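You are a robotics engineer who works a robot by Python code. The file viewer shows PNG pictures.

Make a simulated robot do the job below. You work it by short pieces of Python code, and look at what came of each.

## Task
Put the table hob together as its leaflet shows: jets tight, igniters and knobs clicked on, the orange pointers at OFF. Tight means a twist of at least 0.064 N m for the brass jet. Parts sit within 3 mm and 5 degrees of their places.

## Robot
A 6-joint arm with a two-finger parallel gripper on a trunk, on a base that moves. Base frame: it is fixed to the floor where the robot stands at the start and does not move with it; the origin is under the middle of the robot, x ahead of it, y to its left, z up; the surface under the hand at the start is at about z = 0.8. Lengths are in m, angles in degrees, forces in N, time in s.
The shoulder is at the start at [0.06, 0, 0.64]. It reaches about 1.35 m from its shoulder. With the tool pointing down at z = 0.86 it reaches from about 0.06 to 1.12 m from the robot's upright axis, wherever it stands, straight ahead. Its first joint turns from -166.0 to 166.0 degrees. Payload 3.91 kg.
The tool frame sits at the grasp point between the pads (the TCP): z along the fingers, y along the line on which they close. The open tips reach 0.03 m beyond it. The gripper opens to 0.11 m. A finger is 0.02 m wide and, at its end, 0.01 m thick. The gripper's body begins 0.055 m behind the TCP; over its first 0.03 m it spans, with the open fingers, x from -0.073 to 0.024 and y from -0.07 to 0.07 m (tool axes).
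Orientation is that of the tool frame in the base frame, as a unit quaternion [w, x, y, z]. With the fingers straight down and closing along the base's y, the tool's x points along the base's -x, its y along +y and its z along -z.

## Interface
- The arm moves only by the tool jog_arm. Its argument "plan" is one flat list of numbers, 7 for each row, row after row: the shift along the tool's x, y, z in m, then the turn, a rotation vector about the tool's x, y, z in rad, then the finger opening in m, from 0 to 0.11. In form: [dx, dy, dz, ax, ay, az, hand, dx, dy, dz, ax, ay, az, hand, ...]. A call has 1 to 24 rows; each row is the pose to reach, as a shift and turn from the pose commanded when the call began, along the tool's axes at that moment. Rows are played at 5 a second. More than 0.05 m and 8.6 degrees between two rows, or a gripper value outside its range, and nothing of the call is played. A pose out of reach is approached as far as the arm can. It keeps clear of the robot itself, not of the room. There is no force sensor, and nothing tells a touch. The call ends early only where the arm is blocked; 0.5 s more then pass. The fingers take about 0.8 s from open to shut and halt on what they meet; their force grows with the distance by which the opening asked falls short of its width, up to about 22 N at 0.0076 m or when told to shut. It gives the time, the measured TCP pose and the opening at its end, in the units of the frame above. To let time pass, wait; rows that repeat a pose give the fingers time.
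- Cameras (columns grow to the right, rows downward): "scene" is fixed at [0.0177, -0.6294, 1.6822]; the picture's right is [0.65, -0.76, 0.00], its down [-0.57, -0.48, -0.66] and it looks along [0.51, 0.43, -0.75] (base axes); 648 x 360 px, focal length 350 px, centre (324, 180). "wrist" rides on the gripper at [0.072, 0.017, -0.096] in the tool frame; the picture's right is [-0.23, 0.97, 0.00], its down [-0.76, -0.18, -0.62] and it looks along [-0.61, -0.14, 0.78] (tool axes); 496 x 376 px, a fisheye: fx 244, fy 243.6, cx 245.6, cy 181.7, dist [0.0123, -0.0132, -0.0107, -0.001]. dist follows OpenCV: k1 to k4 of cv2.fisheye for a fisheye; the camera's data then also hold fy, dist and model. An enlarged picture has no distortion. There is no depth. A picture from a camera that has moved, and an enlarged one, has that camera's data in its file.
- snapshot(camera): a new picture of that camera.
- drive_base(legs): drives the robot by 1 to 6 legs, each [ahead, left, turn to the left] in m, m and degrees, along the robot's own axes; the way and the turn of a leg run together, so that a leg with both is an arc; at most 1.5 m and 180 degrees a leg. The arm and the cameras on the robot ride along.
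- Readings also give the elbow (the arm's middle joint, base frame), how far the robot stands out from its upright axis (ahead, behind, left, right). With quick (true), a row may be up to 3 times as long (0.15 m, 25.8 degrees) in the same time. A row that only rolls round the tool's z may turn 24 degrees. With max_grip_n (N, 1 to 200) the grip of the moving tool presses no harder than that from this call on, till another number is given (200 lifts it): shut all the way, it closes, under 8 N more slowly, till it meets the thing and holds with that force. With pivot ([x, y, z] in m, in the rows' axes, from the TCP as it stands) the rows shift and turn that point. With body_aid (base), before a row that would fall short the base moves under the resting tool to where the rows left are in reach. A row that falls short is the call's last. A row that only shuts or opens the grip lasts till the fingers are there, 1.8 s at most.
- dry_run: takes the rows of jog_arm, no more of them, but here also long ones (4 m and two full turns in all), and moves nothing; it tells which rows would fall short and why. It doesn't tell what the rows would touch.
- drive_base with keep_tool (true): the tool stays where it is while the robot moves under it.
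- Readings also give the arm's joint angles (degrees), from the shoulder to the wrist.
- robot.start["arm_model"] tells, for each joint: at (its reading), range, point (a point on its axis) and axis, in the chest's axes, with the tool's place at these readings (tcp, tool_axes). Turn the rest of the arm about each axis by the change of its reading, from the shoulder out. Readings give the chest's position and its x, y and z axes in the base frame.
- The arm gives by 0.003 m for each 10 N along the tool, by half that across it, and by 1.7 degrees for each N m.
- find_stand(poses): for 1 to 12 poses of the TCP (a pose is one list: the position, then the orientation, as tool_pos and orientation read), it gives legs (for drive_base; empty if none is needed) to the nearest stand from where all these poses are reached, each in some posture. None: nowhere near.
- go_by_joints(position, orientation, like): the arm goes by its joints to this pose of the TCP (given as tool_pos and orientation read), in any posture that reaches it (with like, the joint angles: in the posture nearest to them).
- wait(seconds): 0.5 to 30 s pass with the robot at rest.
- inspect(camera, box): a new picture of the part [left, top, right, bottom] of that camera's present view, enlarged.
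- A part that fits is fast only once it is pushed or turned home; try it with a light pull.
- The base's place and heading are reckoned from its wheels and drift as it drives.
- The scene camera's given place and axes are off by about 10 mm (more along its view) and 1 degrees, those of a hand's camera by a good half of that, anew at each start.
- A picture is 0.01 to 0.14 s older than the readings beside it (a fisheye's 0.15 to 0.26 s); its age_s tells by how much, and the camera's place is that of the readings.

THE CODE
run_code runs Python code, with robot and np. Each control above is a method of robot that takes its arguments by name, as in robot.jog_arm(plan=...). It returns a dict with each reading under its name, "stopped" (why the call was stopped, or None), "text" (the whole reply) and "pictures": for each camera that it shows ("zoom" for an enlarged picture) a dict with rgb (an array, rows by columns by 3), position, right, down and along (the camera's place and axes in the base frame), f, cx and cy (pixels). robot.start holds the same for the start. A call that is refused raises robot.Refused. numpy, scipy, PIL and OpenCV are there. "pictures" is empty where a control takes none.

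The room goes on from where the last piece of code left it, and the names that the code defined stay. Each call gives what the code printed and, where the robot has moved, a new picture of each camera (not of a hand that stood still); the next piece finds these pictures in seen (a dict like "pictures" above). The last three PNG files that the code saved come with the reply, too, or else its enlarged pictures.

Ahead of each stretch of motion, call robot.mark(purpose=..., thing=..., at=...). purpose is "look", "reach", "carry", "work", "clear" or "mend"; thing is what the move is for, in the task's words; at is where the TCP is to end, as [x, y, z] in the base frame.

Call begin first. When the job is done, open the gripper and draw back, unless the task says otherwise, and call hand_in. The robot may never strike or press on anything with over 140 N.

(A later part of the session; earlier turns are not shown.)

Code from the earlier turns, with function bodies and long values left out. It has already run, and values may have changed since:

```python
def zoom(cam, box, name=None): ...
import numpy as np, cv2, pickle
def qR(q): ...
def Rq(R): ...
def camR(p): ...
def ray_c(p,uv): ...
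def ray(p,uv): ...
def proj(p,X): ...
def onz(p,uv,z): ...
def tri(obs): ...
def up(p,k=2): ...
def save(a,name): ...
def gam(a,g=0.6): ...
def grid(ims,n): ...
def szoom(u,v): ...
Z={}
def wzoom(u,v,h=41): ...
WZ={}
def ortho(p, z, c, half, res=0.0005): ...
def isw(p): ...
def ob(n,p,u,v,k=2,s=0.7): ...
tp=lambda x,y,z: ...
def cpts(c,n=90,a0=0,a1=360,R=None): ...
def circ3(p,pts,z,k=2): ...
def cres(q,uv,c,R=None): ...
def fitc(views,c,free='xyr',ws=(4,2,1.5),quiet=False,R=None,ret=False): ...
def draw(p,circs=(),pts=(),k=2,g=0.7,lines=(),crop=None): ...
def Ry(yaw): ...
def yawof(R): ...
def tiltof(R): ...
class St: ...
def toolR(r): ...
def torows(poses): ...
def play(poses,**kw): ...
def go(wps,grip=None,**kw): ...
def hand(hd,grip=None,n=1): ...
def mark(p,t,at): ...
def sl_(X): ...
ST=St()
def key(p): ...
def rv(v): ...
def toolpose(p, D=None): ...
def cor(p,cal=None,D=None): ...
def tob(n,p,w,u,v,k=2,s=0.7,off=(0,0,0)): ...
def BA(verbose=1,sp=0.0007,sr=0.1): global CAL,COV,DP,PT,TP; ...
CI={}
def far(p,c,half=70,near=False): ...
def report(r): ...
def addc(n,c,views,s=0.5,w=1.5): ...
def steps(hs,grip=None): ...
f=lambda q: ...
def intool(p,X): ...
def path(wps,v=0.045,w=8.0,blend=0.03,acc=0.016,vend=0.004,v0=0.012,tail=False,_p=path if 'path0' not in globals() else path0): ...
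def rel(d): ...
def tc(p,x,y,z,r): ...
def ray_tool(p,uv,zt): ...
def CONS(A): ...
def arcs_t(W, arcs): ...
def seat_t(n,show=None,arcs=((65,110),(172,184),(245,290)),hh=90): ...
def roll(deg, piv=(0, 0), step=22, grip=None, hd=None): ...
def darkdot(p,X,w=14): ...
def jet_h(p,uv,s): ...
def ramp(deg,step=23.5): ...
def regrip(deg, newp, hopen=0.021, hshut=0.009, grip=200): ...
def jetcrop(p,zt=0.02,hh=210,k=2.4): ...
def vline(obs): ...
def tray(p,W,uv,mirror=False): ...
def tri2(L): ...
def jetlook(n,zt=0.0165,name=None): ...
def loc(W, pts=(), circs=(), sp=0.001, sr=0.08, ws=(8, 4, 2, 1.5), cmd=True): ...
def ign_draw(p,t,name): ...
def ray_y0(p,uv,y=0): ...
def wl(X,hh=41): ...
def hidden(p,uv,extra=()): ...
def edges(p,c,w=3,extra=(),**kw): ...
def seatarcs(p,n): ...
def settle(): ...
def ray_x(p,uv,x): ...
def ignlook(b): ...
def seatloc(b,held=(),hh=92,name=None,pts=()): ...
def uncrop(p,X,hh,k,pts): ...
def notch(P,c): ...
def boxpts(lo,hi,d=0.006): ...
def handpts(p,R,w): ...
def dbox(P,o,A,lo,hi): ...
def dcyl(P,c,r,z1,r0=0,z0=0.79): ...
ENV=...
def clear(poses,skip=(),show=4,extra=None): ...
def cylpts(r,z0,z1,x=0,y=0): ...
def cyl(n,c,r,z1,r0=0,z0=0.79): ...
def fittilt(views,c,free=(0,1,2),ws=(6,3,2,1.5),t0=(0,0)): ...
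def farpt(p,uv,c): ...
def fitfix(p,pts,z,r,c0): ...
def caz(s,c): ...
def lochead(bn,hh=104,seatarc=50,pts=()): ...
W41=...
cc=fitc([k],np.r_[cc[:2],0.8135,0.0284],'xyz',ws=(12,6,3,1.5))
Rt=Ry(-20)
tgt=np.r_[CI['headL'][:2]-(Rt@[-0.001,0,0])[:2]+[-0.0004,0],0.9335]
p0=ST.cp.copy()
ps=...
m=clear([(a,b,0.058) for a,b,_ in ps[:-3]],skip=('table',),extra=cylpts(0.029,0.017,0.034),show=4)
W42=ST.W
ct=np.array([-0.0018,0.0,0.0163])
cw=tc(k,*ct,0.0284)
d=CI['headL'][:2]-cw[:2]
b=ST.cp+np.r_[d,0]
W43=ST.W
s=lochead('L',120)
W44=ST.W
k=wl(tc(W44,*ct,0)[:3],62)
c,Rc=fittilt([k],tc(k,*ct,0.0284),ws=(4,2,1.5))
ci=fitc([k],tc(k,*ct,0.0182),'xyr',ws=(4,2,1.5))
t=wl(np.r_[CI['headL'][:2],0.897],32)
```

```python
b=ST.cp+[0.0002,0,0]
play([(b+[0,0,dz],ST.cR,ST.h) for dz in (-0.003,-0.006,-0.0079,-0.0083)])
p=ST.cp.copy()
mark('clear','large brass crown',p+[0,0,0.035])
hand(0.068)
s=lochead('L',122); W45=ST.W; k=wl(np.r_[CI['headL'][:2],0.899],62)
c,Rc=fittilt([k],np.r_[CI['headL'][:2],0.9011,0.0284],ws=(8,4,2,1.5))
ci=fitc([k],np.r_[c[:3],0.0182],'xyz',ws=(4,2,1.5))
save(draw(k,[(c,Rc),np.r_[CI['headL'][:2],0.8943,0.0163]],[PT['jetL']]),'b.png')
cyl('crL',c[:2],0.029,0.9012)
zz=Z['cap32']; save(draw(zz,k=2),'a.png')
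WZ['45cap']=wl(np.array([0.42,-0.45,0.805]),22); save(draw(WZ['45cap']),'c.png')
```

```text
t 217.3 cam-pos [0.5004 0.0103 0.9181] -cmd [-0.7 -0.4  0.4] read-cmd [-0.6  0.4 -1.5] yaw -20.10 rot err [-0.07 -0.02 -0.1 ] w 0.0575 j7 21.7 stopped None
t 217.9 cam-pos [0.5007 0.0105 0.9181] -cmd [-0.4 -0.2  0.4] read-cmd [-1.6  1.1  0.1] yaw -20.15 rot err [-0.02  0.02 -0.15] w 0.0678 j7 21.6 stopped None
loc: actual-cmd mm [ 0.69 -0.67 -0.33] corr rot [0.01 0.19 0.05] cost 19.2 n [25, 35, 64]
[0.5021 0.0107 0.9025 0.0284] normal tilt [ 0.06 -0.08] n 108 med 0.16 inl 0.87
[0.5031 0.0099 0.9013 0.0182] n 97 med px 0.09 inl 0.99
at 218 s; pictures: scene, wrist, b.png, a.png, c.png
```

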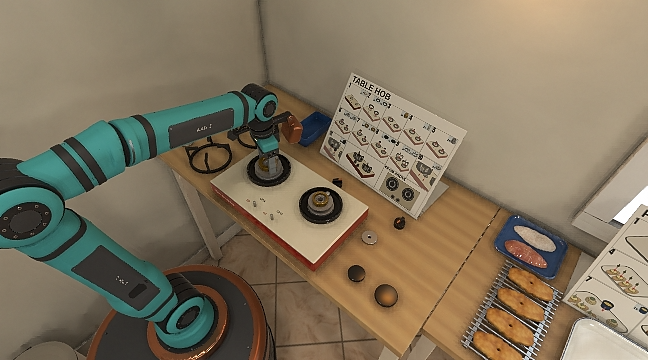

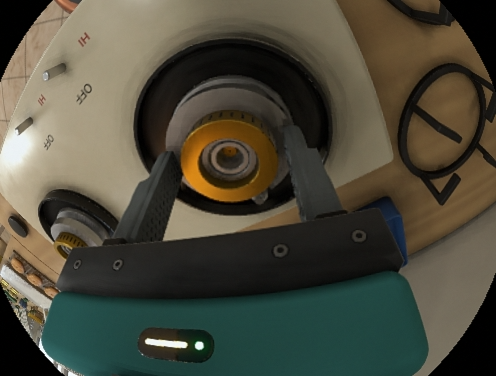

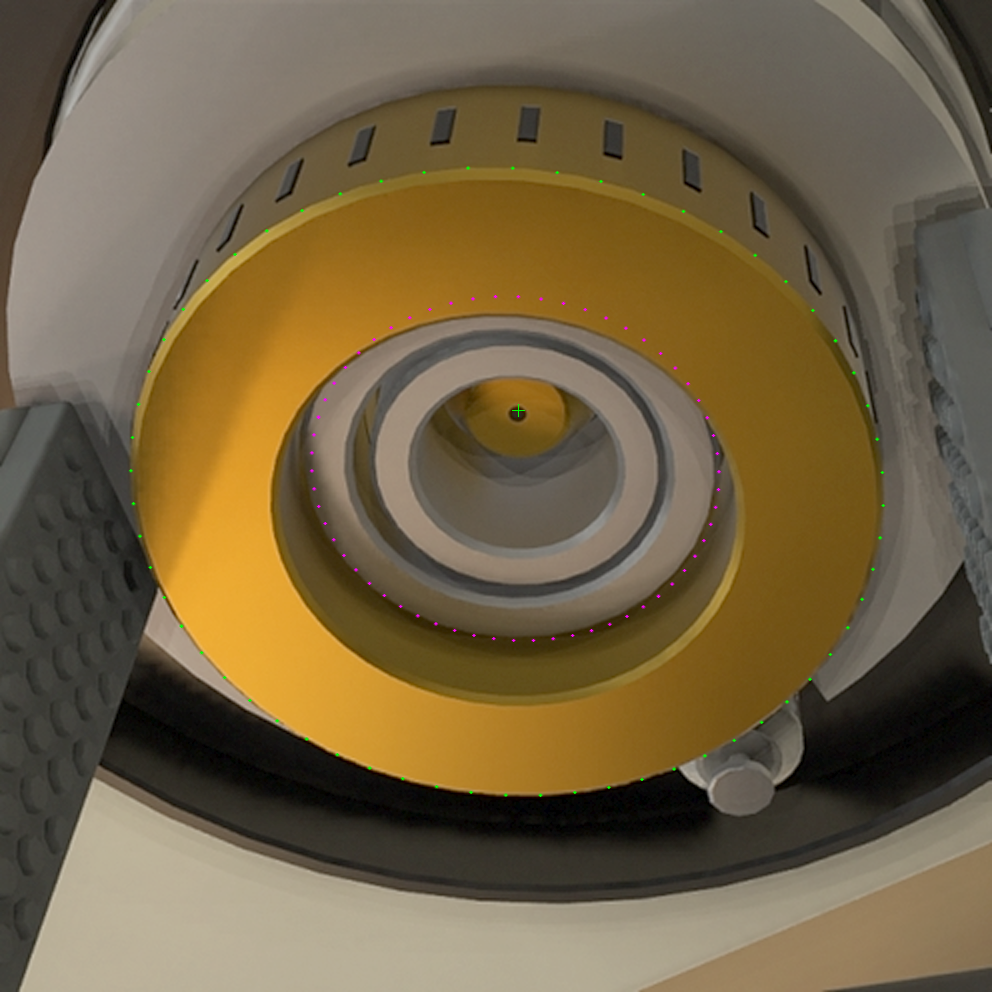

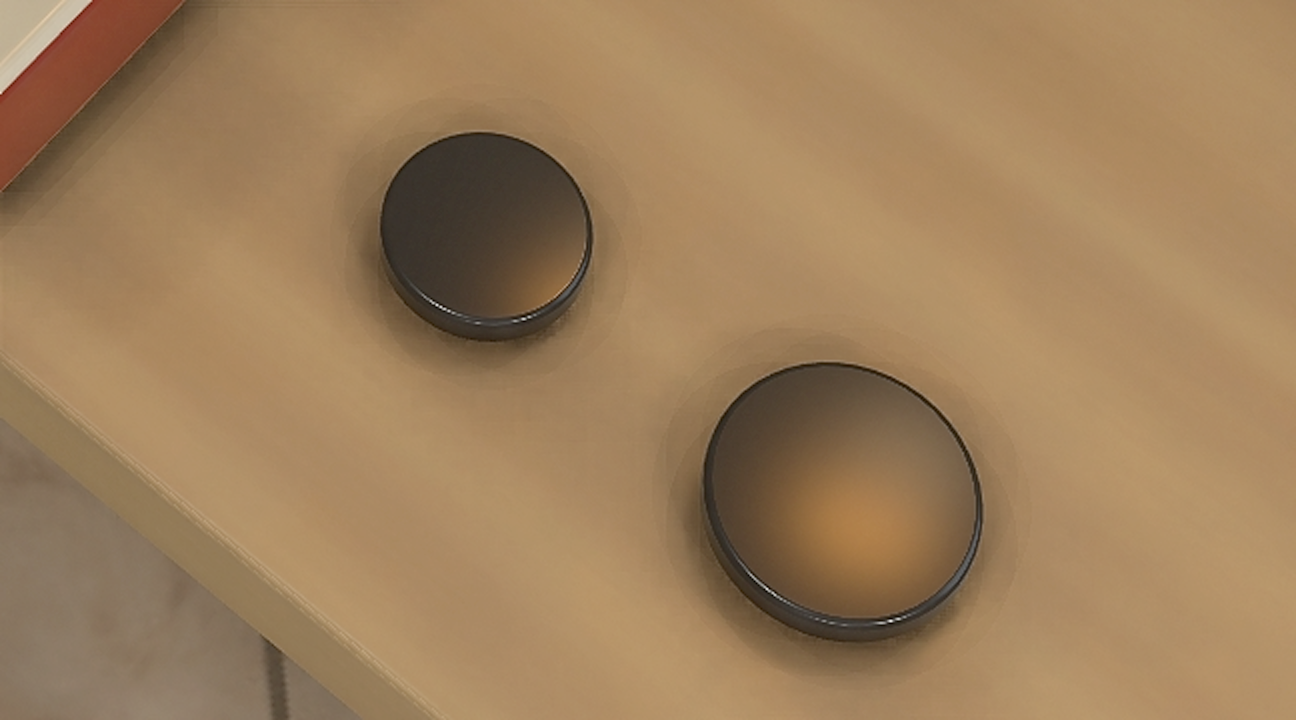

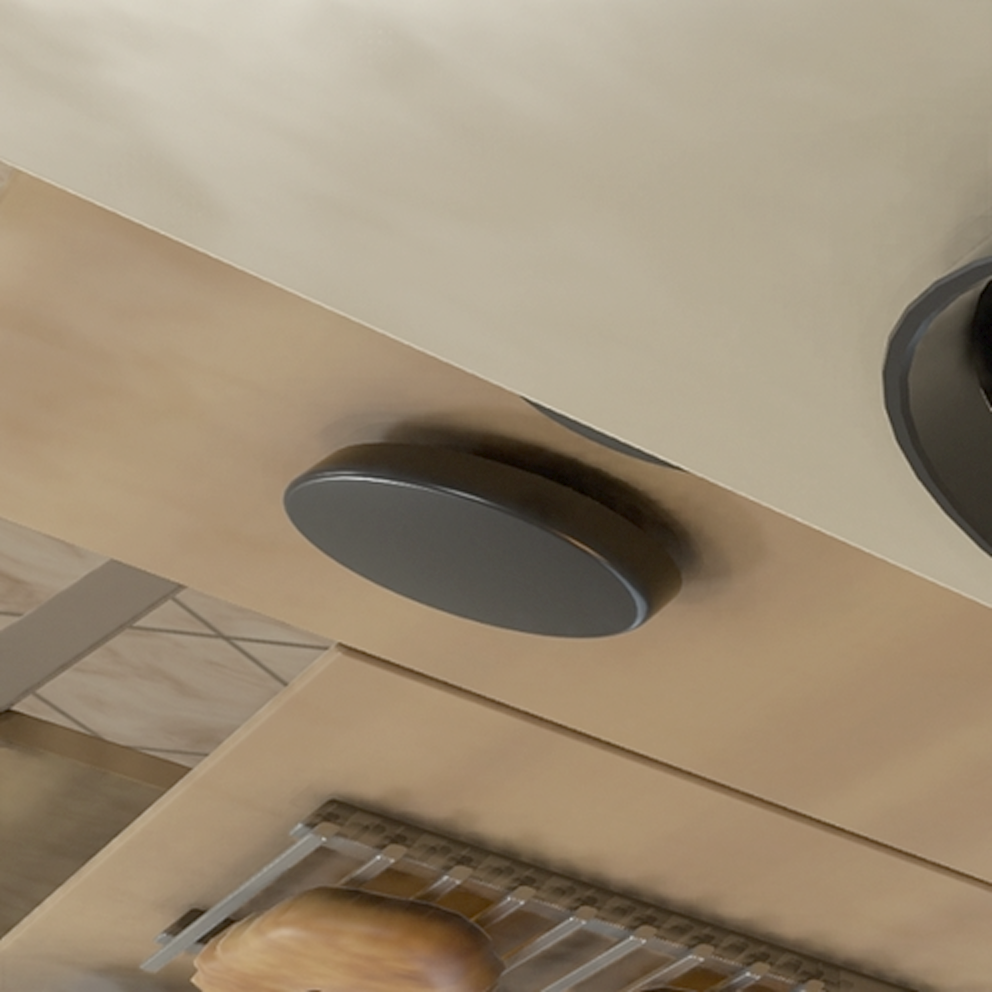

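```python
CI['crLp']=np.array([0.5032,0.0099,0.9011,0.0284])
w=WZ['45cap']
c0=circ3(zz,[(712,480),(830,366),(975,505),(865,618),(760,572),(930,410)],0.813); print(c0)
c0w=circ3(w,[(286,497),(340,476),(480,502),(600,562),(640,610),(570,636),(420,601),(320,542)],0.813); print(c0w)
capL=fitc([zz,w],(c0+c0w)/2,'xyzr',ws=(6,3,2,1.5))
s0=circ3(zz,[(386,225),(480,135),(586,235),(495,318),(420,292),(550,162)],capL[2]); capS=fitc([zz],s0,'xyr',ws=(2,1.5))
save(draw(zz,[capL,capS,capL+[0,0,-0.008,0.001],capS+[0,0,-0.008,0.001]]),'a.png'); save(draw(w,[capL,capL+[0,0,-0.008,0.001],np.r_[capL[:2],0.7997,0.0168]]),'b.png')
print([k for k in WZ.keys()]); print([k for k in Z.keys()])
```

```text
[ 0.4194 -0.5018  0.813   0.0278]
[ 0.4184 -0.5007  0.813   0.0282]
[ 0.4187 -0.5022  0.8124  0.0299] n 196 med px 0.10 inl 0.98
[ 0.4195 -0.406   0.8124  0.0229] n 100 med px 0.28 inl 0.81
['0R', '0L', '0c', '0f1', '0f2', '0a', '0b', '0d', '0e', '0g', '0h', '0i', '0j', '1d', '1k', '1t', '1f', '1r', '1c', '1s1', '1s2', '2d', '2r', '3a', '4a', '4r', '5r', '6r', '6R', '6L', '6L2', '7r', '7t', '7i', '7j', '7h', '7s', '8r', '8a', '9r', '9L', '9k', '10j', '10L', '10i', '10c', '11j', '12j', '12s', '12p', '12k', '12R', '12q', '14j', '14d', '15j', '17i', '17c', '18i', '19s', '19i', '21i', '22i', '23t', '23h', '24kB', '24kA', '24lf', '26h', '26c', '27s', '27h', '32h', '32s', '32l', '38cr', '38kA', '38d', '38sp', '41kA', '41cap', '42l', '42sp', '45cap']
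['L', 'R', 'K', 'A', 'B', 'C', 'D', 'E', 'F', 'G', 'g0', 'g1', 'A2', 'E2', 'E5', 'R6', 'g7', 'L9', 'L10', 'L12', 'g13', 'wall', 'wall2', 'L14', 'g14', 'R20', 'L20', 'R21', 'L23', 'L24', 'D2', 'lf', 'R25', 'g26', 'R27', 'L32', 'sS32', 'sL32', 'cap32', 'kA32', 'kB32', 'sp32']
at 218 s; pictures: a.png, b.png
```

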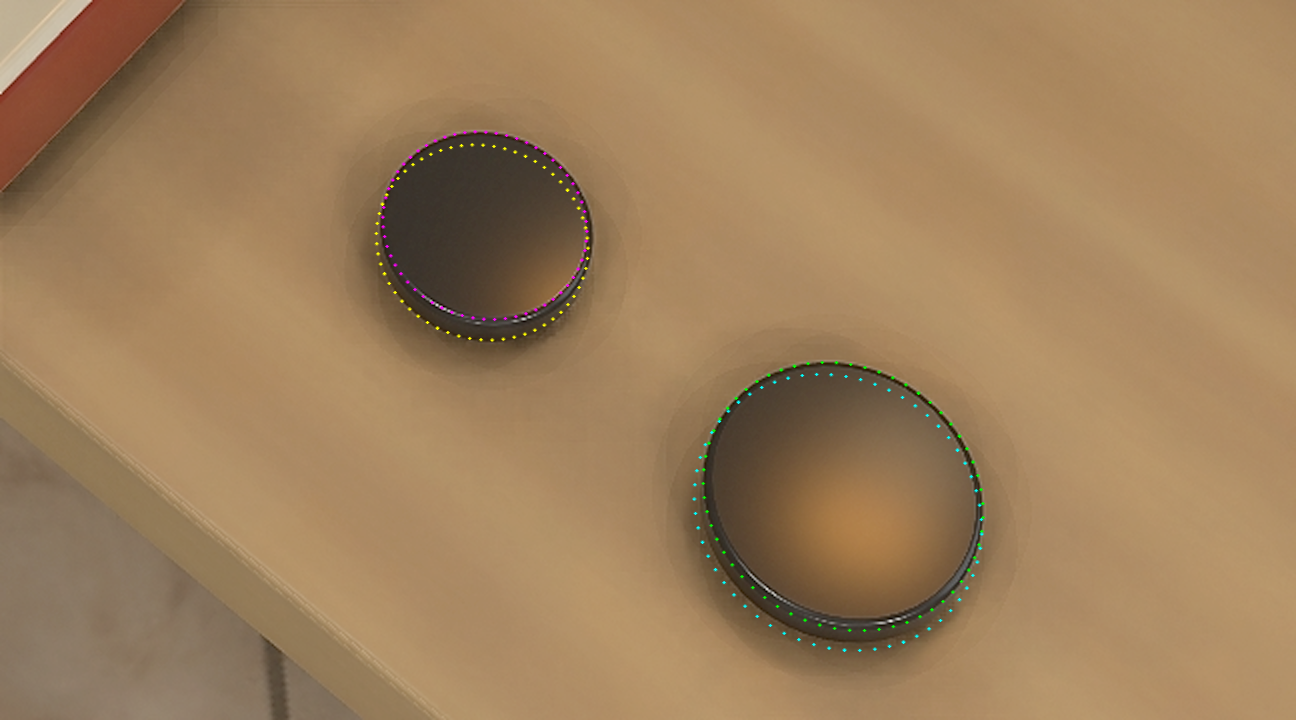

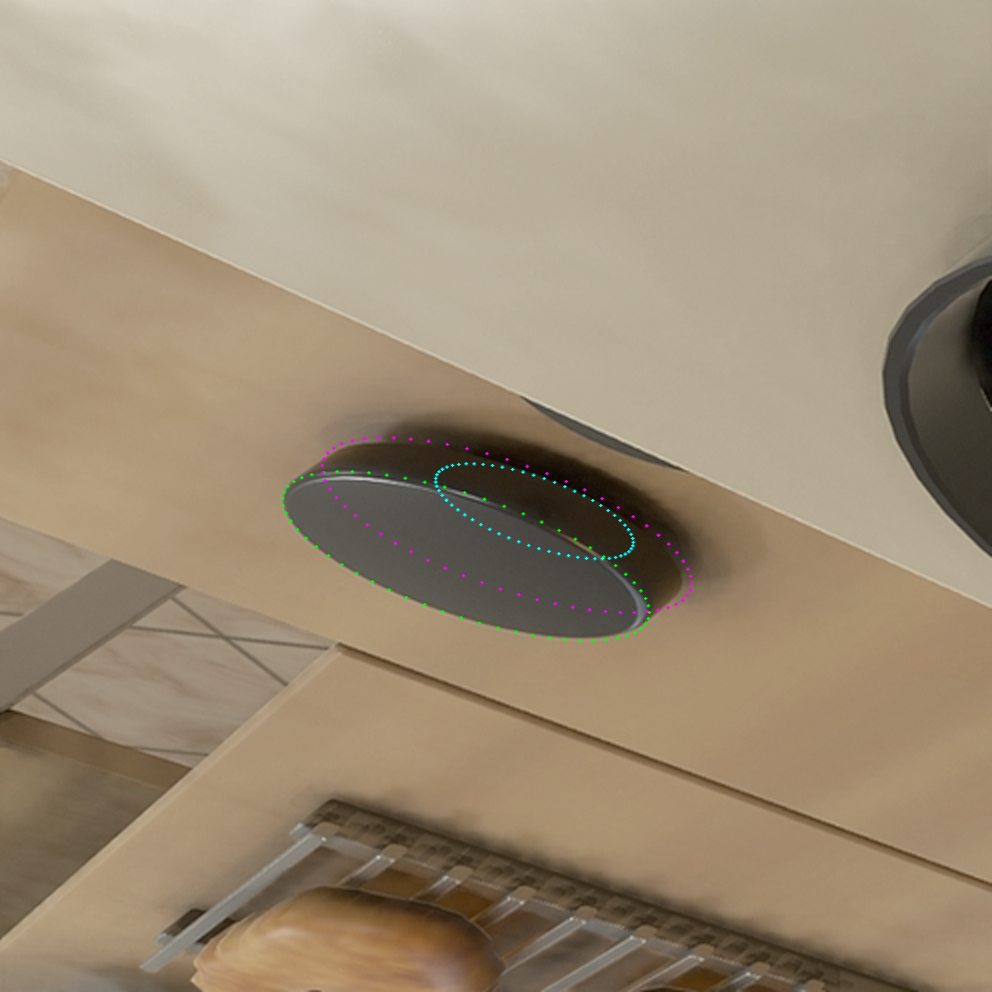

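```python
a=szoom(400,165); b=szoom(375,150)
save(draw(a,k=2,g=0.9),'a.png'); save(draw(WZ['24lf'],k=2,g=0.9),'b.png'); save(draw(b,k=2,g=0.9),'c.png')
```

```text
at 218 s; pictures: a.png, b.png, c.png
```

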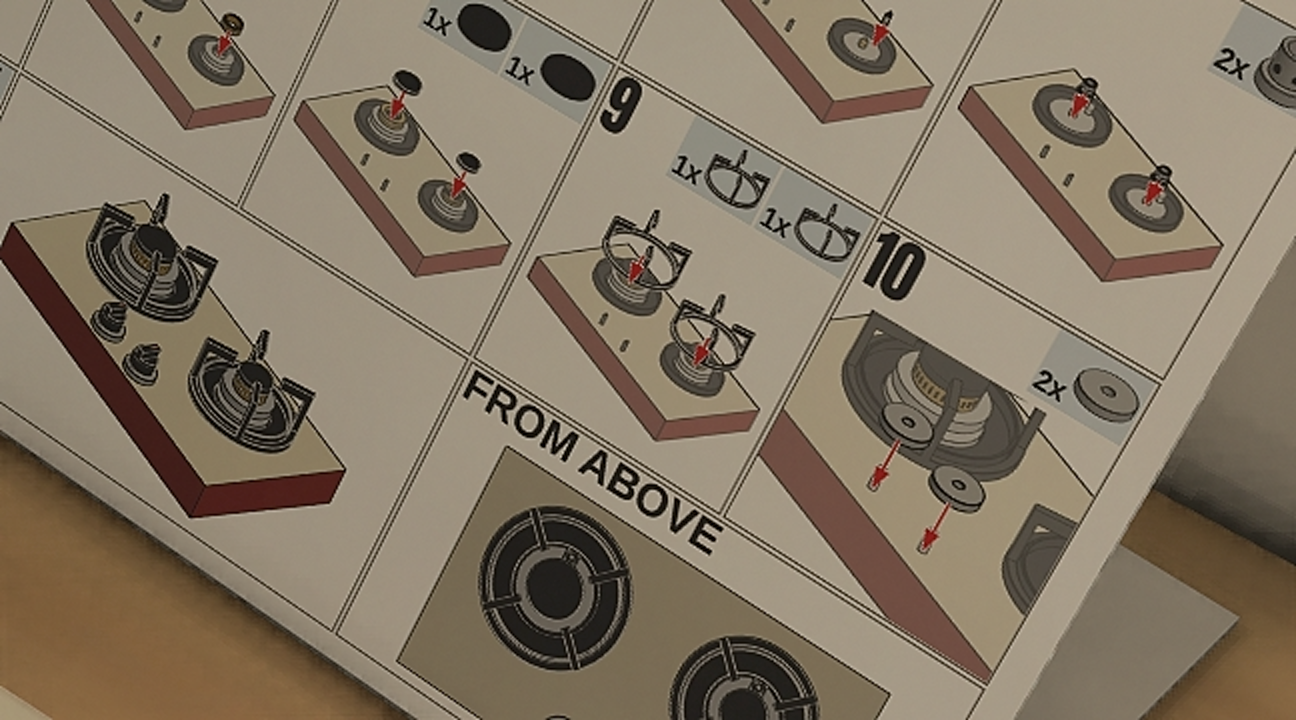

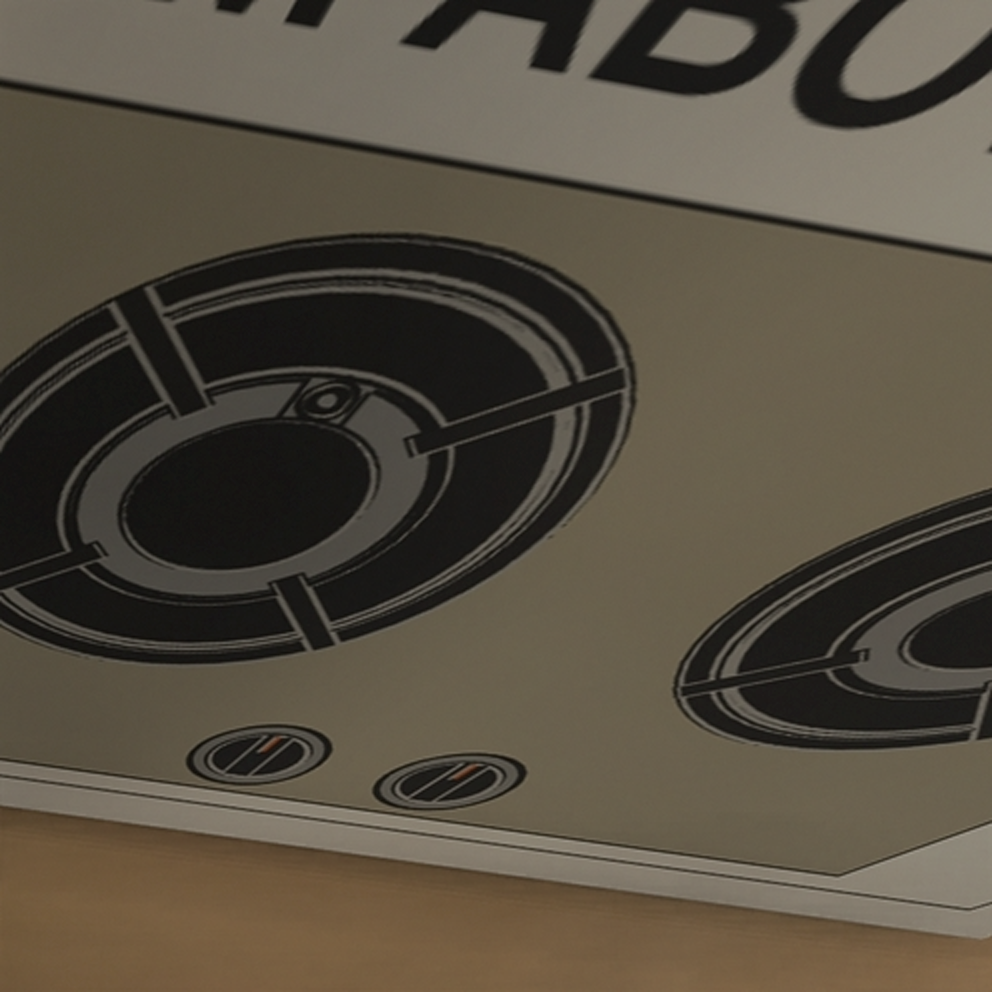

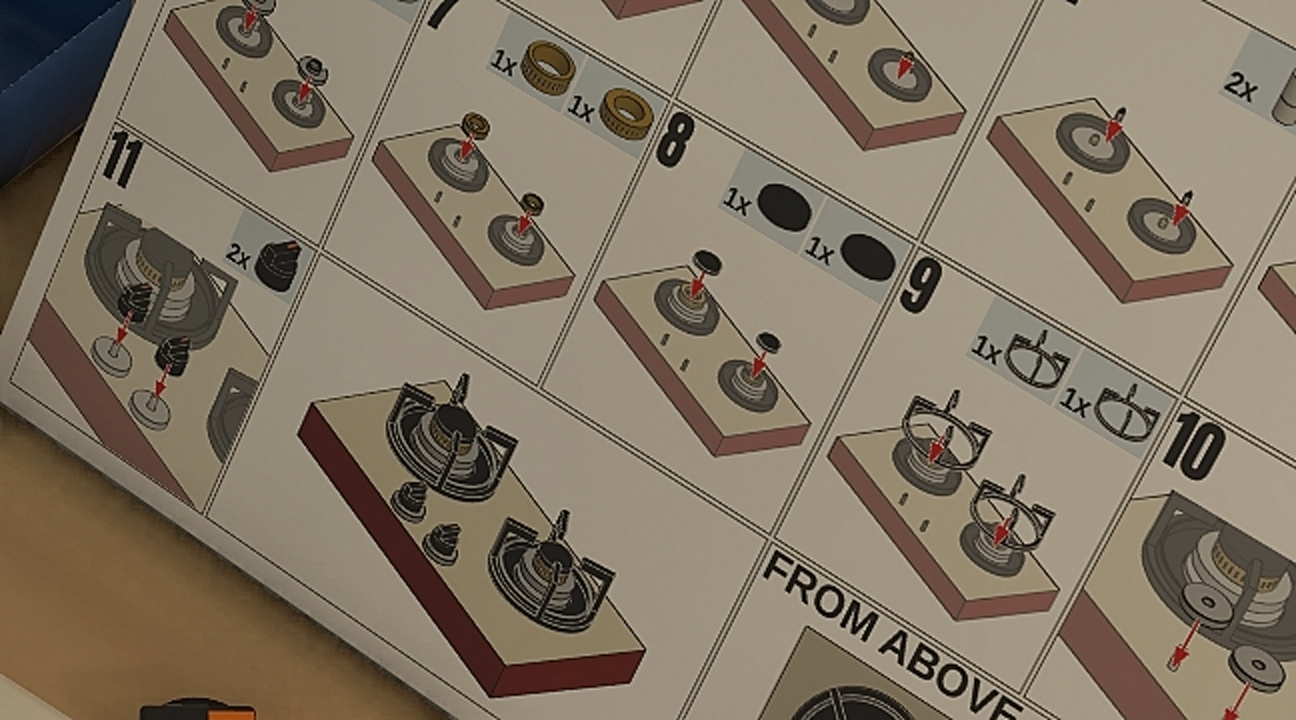

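```python
capS=circ3(zz,[(384,225),(480,136),(586,235),(495,318),(420,292),(550,162)],0.8135); print(capS)
capL=np.array([0.4188,-0.5014,0.8135,0.0285])
cyl('capL',capL[:2],0.030,0.8137)
mark('reach','small black cap',[capS[0],capS[1],0.835])
cx,cy=capS[0]-0.0005,capS[1]
ps=path([(p+[0,0,0.04],None,0.068),([0.47,-0.20,0.965],-15,0.064),([cx+0.003,cy+0.015,0.935],-10,0.064),([cx,cy,0.855],-10,0.064),([cx,cy,0.8352],-10,0.064,0.014)],v=0.047,w=8,blend=0.04,tail=True)
print(len(ps)); m=clear(ps[2:],skip=('table',),show=5)
assert m>0.012
play(ps); settle()
W46=ST.W; k=wl(capS[:3],52); WZ['46']=k
save(draw(k,[capS]),'a.png'); WZ['46L']=wl(capL[:3],56); save(draw(WZ['46L'],[capL]),'b.png')
```

```text
[ 0.4187 -0.4065  0.8135  0.0223]
16
fingers-capL 21 mm @12; fingers-crR 28 mm @4; fingers-crL 29 mm @0; fingers-hubR 35 mm @4; fingers-hubL 35 mm @0
t 222.1 cam-pos [ 0.4181 -0.4053  0.8354] -cmd [-0.1  1.2  0.2] read-cmd [-1.2  2.3  0.1] yaw -9.89 rot err [-0.18  0.08  0.11] w 0.0636 j7 -38.6 stopped None
t 222.6 cam-pos [ 0.4182 -0.4053  0.8353] -cmd [-0.1  1.3  0.1] read-cmd [-1.2  2.3  0. ] yaw -9.89 rot err [-0.16  0.09  0.11] w 0.0636 j7 -38.6 stopped None
at 223 s; pictures: scene, wrist, a.png, b.png
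```

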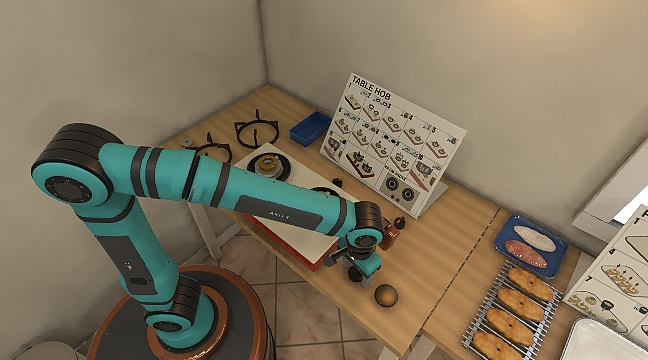

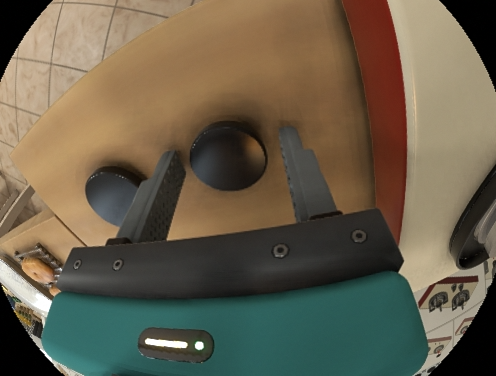

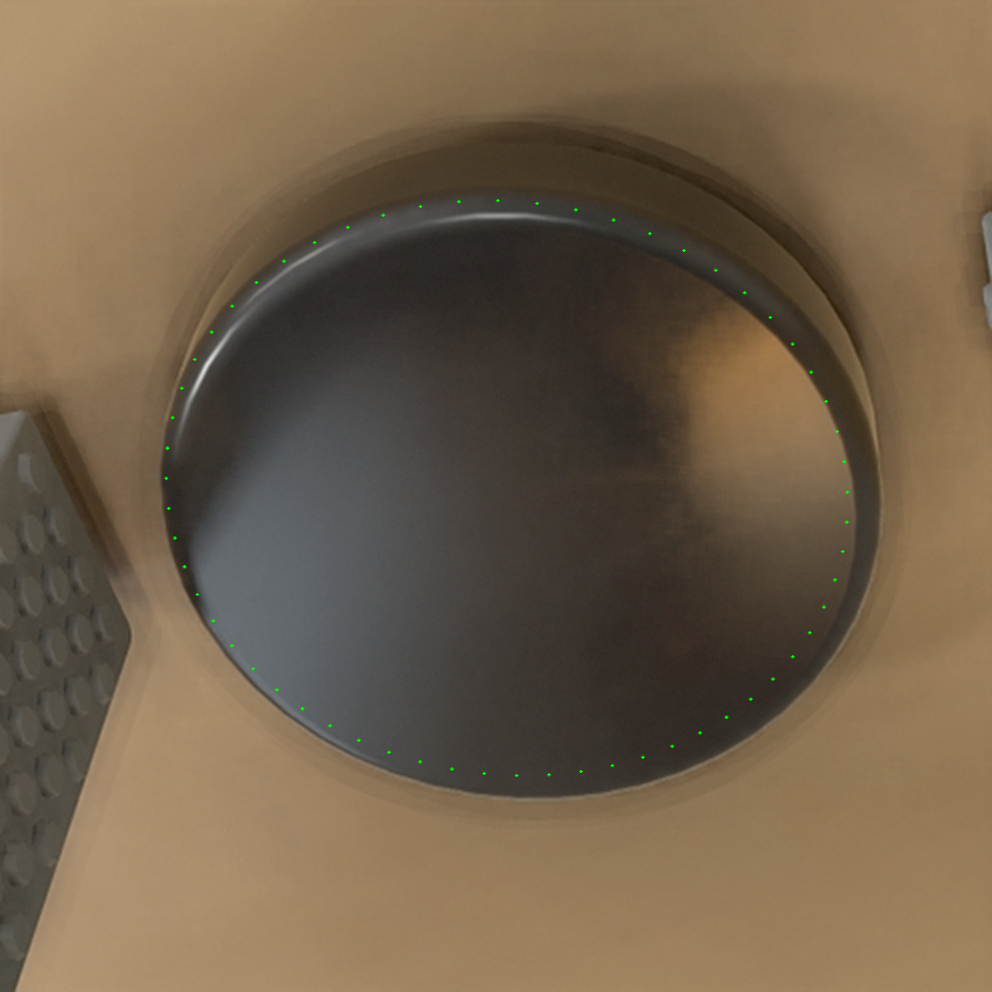

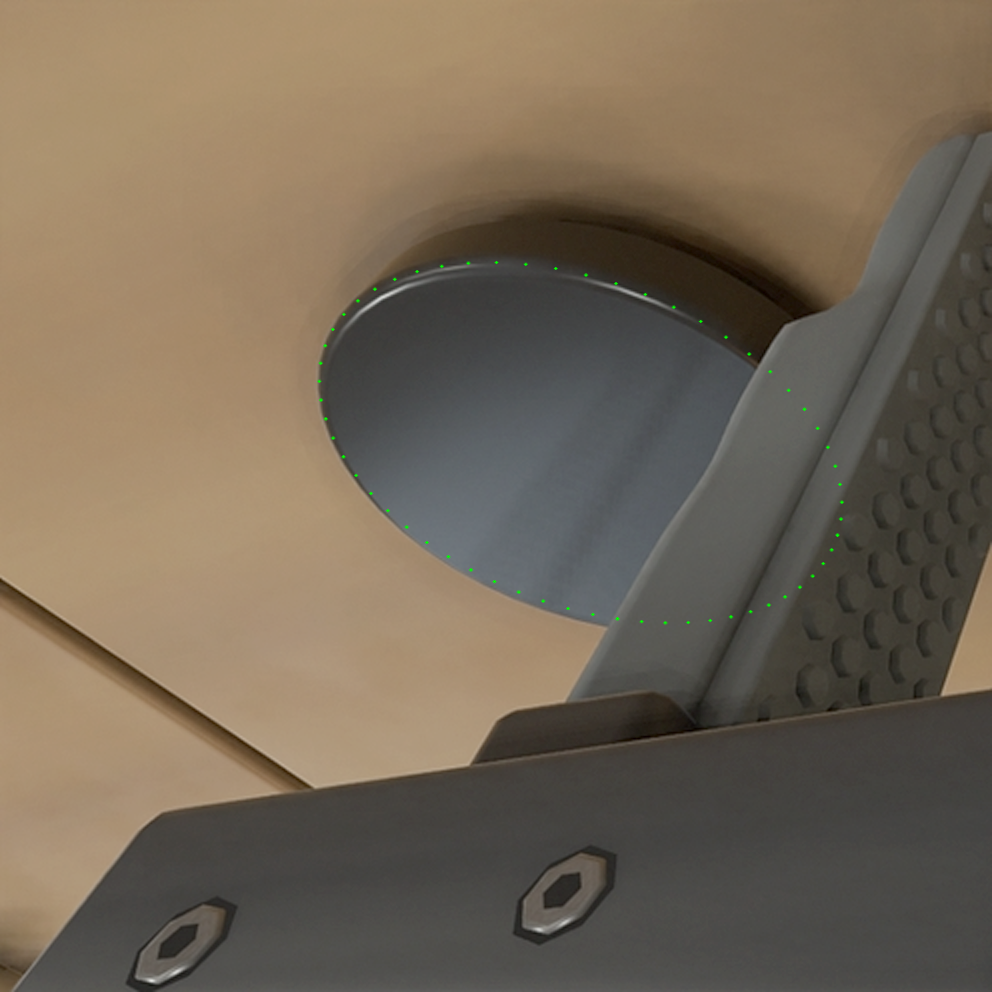

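```python
a0=caz(k,capS)
f=fitc([(k,dict(arcs=((a0+75,a0+285),)))],[0.4195,-0.4062,0.8123,0.0238],'xyr',ws=(10,5,2,1.5)); print(intool(W46,f))
hand(0.0432); print(ST.w)
Rt=Ry(-10); tgt=np.r_[CI['crR'][:2]-(Rt@[intool(W46,f)[0],0,0])[:2]+[-0.0005,0.0003],0.9405]
mark('carry','small black cap',[tgt[0],tgt[1],0.9315])
p0=ST.cp.copy()
ps=path([(p0+[0,0,0.075],None,None),([0.455,-0.33,0.958],None,None),(tgt+[-0.003,-0.01,0.02],None,None),(tgt,None,None,0.012)],v=0.045,blend=0.04,tail=True)
print(len(ps)); m=clear([(a,b,0.048) for a,b,_ in ps[1:-3]],skip=('table',),extra=cylpts(0.024,0.021,0.0355),show=4)
assert m>0.01
play(ps); settle()
W47=ST.W; s=lochead('R',100); k=wl(tc(W47,-0.001,0,0.024,0)[:3],56)
save(draw(s,[CI['headR'],CI['trR'],CI['seatR'],CI['crR']],[np.r_[PT['pinR'][:2],0.8975]]),'a.png'); save(draw(k,[CI['crR']]),'b.png')
z=sl_(np.r_[CI['crR'][:2],0.91]); save(draw(z,[CI['crR'],CI['headR']],k=4,crop=(np.r_[CI['crR'][:2],0.905],400)),'c.png')
```

```text
[ 0.4205 -0.4065  0.8123  0.0238] n 70 med px 0.18 inl 0.99
[-0.0025 -0.0008  0.023 ]
t 223.4 cam-pos [ 0.4185 -0.4059  0.8345] -cmd [ 0.3  0.6 -0.7] read-cmd [-1.  2.  0.] yaw -9.89 rot err [ 0.17 -0.06  0.11] w 0.0473 j7 -38.9 stopped None
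0.0473
12
held-crR 20 mm @7; held-ignR 25 mm @7; fingers-crR 26 mm @7; held-hubR 26 mm @7
t 226.2 cam-pos [ 0.4972 -0.2079  0.9409] -cmd [-0.5  1.4  0.4] read-cmd [ 0.7  1.7 -0.8] yaw -9.90 rot err [ 0.16 -0.13  0.1 ] w 0.0473 j7 -15.7 stopped None
t 226.7 cam-pos [ 0.4973 -0.2078  0.9409] -cmd [-0.4  1.5  0.4] read-cmd [ 0.6  1.7 -0.8] yaw -9.89 rot err [ 0.14 -0.15  0.11] w 0.0473 j7 -15.7 stopped None
loc: actual-cmd mm [ 0.92  0.05 -0.79] corr rot [-0.    0.06 -0.08] cost 10.7 n [7, 40, 61]
at 227 s; pictures: scene, wrist, a.png, b.png, c.png
```

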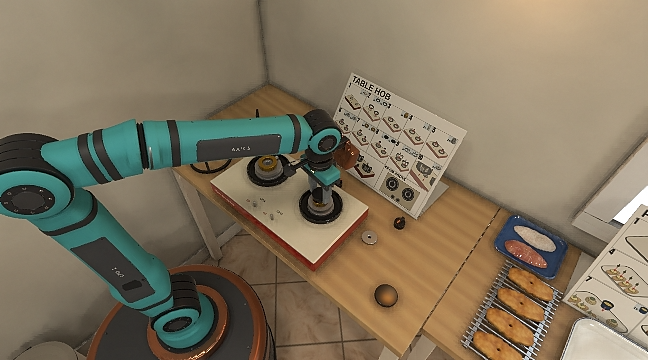

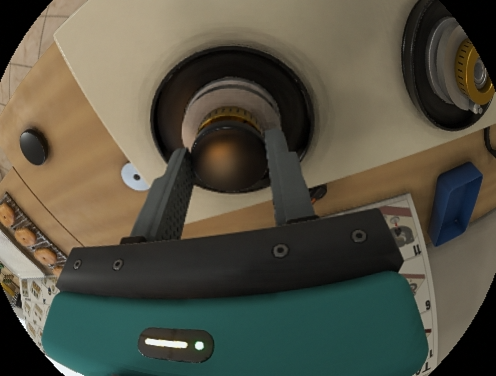

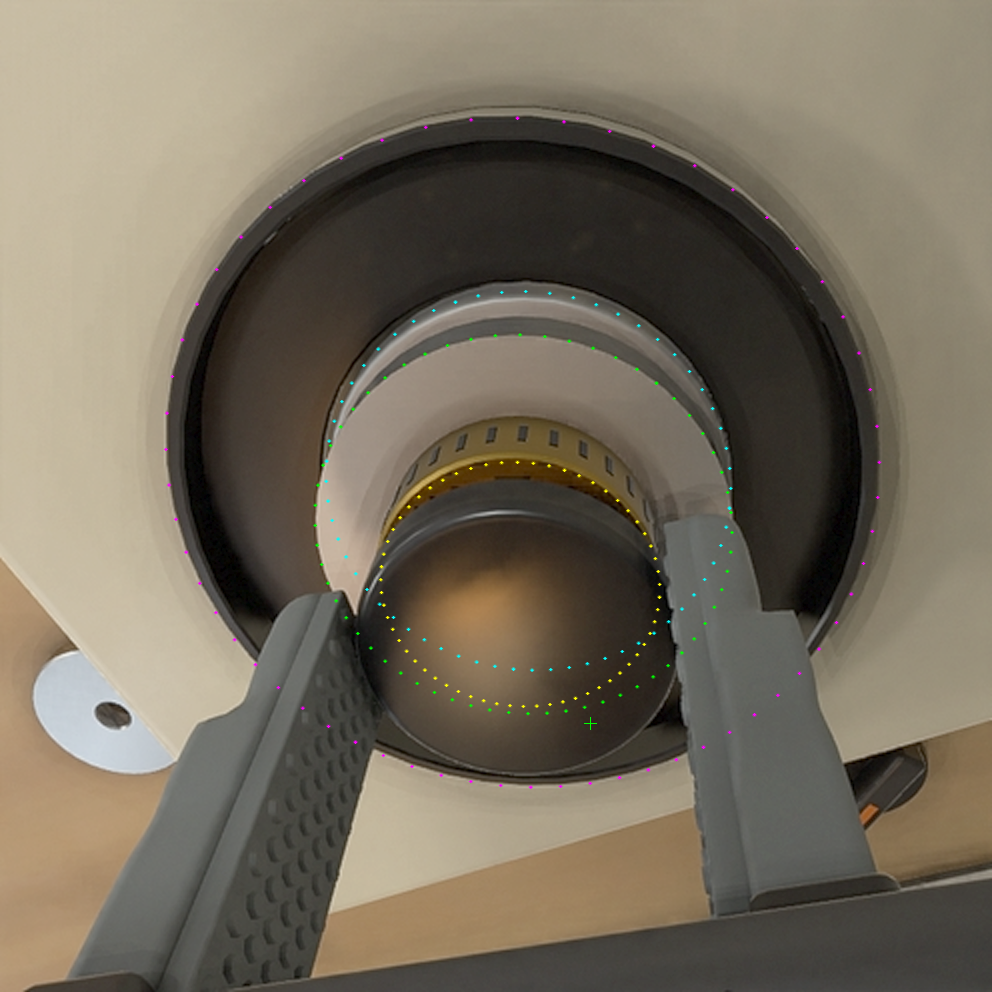

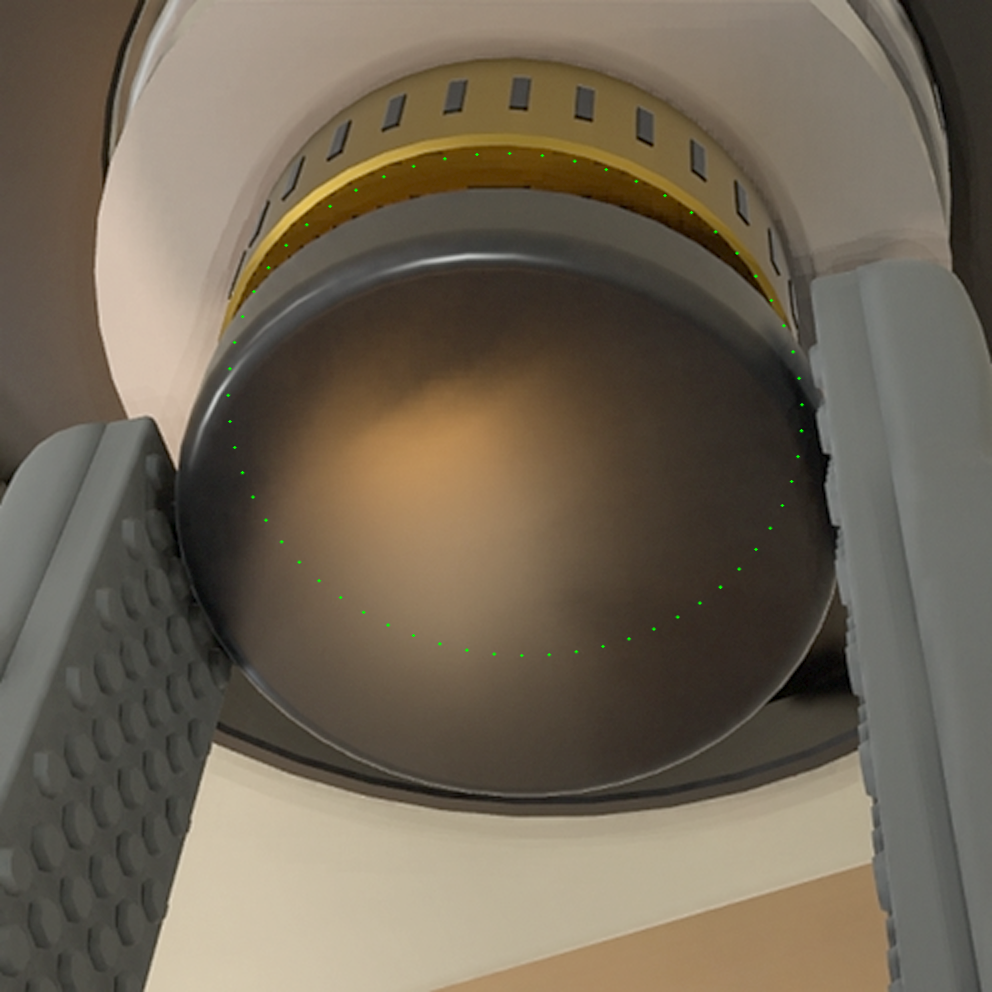

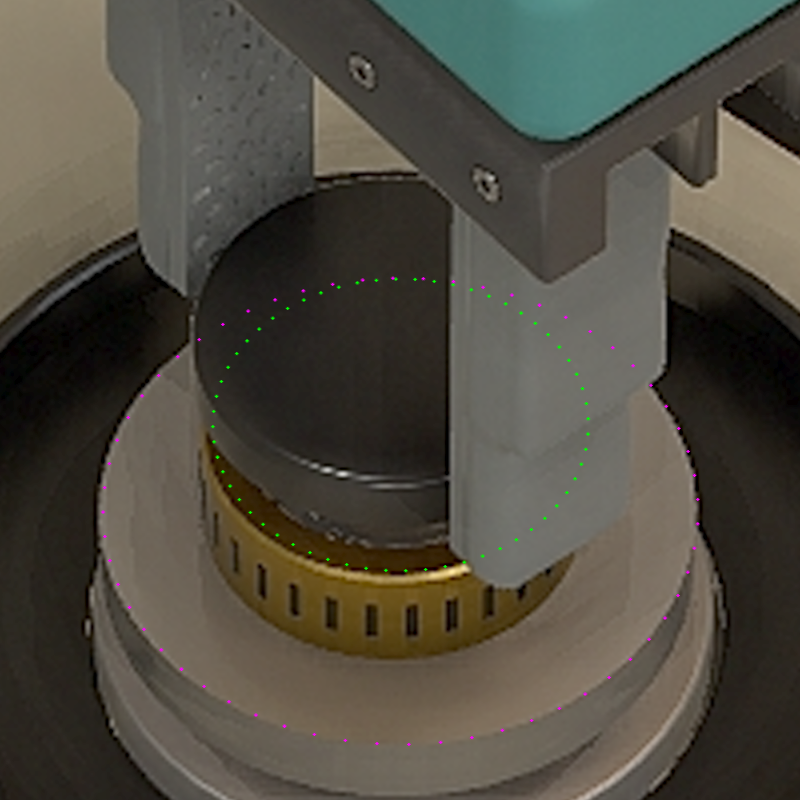

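```python
a0=caz(k,CI['crR'])
cr1=fitc([(k,dict(arcs=((a0-60,a0+60),),sign=1))],CI['crR']+[-0.0005,0,0,0],'xy',ws=(3,2,1.5))
cr2=fitc([(k,dict(arcs=((a0-60,a0+60),)))],np.r_[cr1[:2],0.8853,0.0229],'xy',ws=(3,2,1.5))
f=fitc([(k,dict(arcs=((a0+85,a0+275),)))],tc(k,-0.0025,0,0.023,0.0238),'xyz',ws=(6,3,2,1.5)); print(intool(W47,f))
fb=fitc([(k,dict(arcs=((a0-60,a0+60),)))],np.r_[f[:2],f[2]-0.007,0.024],'z',ws=(8,3,2,1.5))
fb2=fitc([(k,dict(arcs=((a0-60,a0+60),)))],fb,'xy',ws=(2,1.5))
save(draw(k,[cr1,f,fb,cr2]),'b.png')
save(draw(z,[cr1,f,fb,cr2],k=5,crop=(np.r_[CI['crR'][:2],0.905],400)),'c.png')
```

```text
[ 0.5    -0.2102  0.9008  0.0224] n 39 med px 0.08 inl 0.97
[ 0.4998 -0.2102  0.8853  0.0229] n 37 med px 0.13 inl 0.95
[ 0.5013 -0.2097  0.9172  0.0238] n 45 med px 0.11 inl 1.00
[-0.0027 -0.0001  0.0225]
[ 0.5013 -0.2097  0.9095  0.024 ] n 34 med px 0.34 inl 0.71
[ 0.5012 -0.2099  0.9095  0.024 ] n 37 med px 0.18 inl 1.00
at 227 s; pictures: b.png, c.png
```

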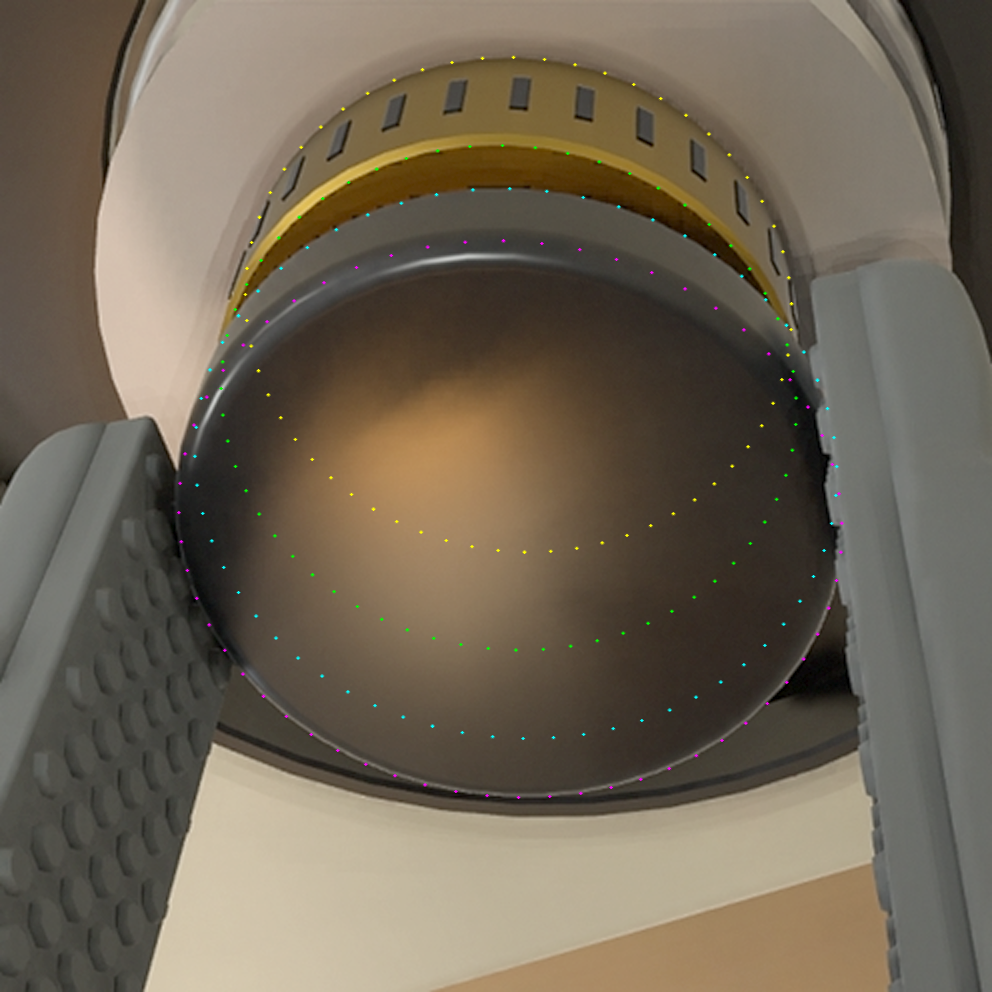

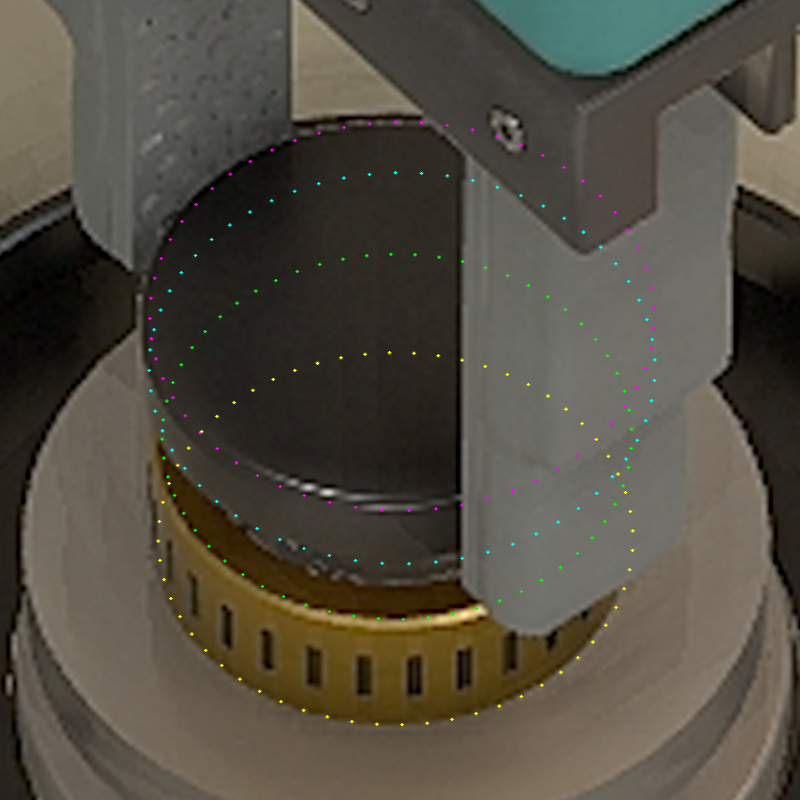

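```python
CI['crR']=np.array([0.5001,-0.2102,0.9008,0.0224])
b=ST.cp+[-0.0009,-0.0003,0]
play([(b+[0,0,dz],ST.cR,ST.h) for dz in (-0.0007,-0.003,-0.0055,-0.0075,-0.0082,-0.0083)])
def capcheck(bn,R,ct,hh):
    s=lochead(bn,104 if bn=='R' else 120); W=ST.W; k=wl(tc(W,*ct,0)[:3],hh); a0=caz(k,CI['head'+bn])
    f=fitc([(k,dict(arcs=((a0+85,a0+275),)))],tc(k,*ct,R-0.0002),'xyz',ws=(8,4,2,1.5)); print('in tool',intool(W,f))
    fb=np.r_[f[:2],f[2]-0.0077,R]
    cb=fitc([(k,dict(arcs=((a0-60,a0+60),)))],np.r_[CI['head'+bn][:2],0.8853,R-0.0011],'xy',ws=(6,3,2,1.5))
    save(draw(k,[f,fb,cb]),'b.png')
    z=sl_(np.r_[f[:2],0.905]); save(draw(z,[f,fb,cb],k=5,crop=(np.r_[f[:2],0.902],420)),'c.png')
    return f
f=capcheck('R',0.024,np.array([-0.0027,-0.0001,0.0225]),56)
```

```text
t 228.3 cam-pos [ 0.4969 -0.2082  0.9324] -cmd [0.1 1.4 0.2] read-cmd [-1.6 -0.5  0.8] yaw -9.85 rot err [ 0.12 -0.16  0.15] w 0.0473 j7 -15.8 stopped None
loc: actual-cmd mm [ 0.37  0.45 -0.24] corr rot [-0.01  0.06 -0.1 ] cost 11.9 n [7, 37, 65]
[ 0.5    -0.2098  0.9091  0.0238] n 44 med px 0.11 inl 0.82
in tool [-0.0029 -0.0002  0.0229]
[ 0.4998 -0.2101  0.8853  0.0229] n 34 med px 0.15 inl 0.88
at 228 s; pictures: scene, wrist, b.png, c.png
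```

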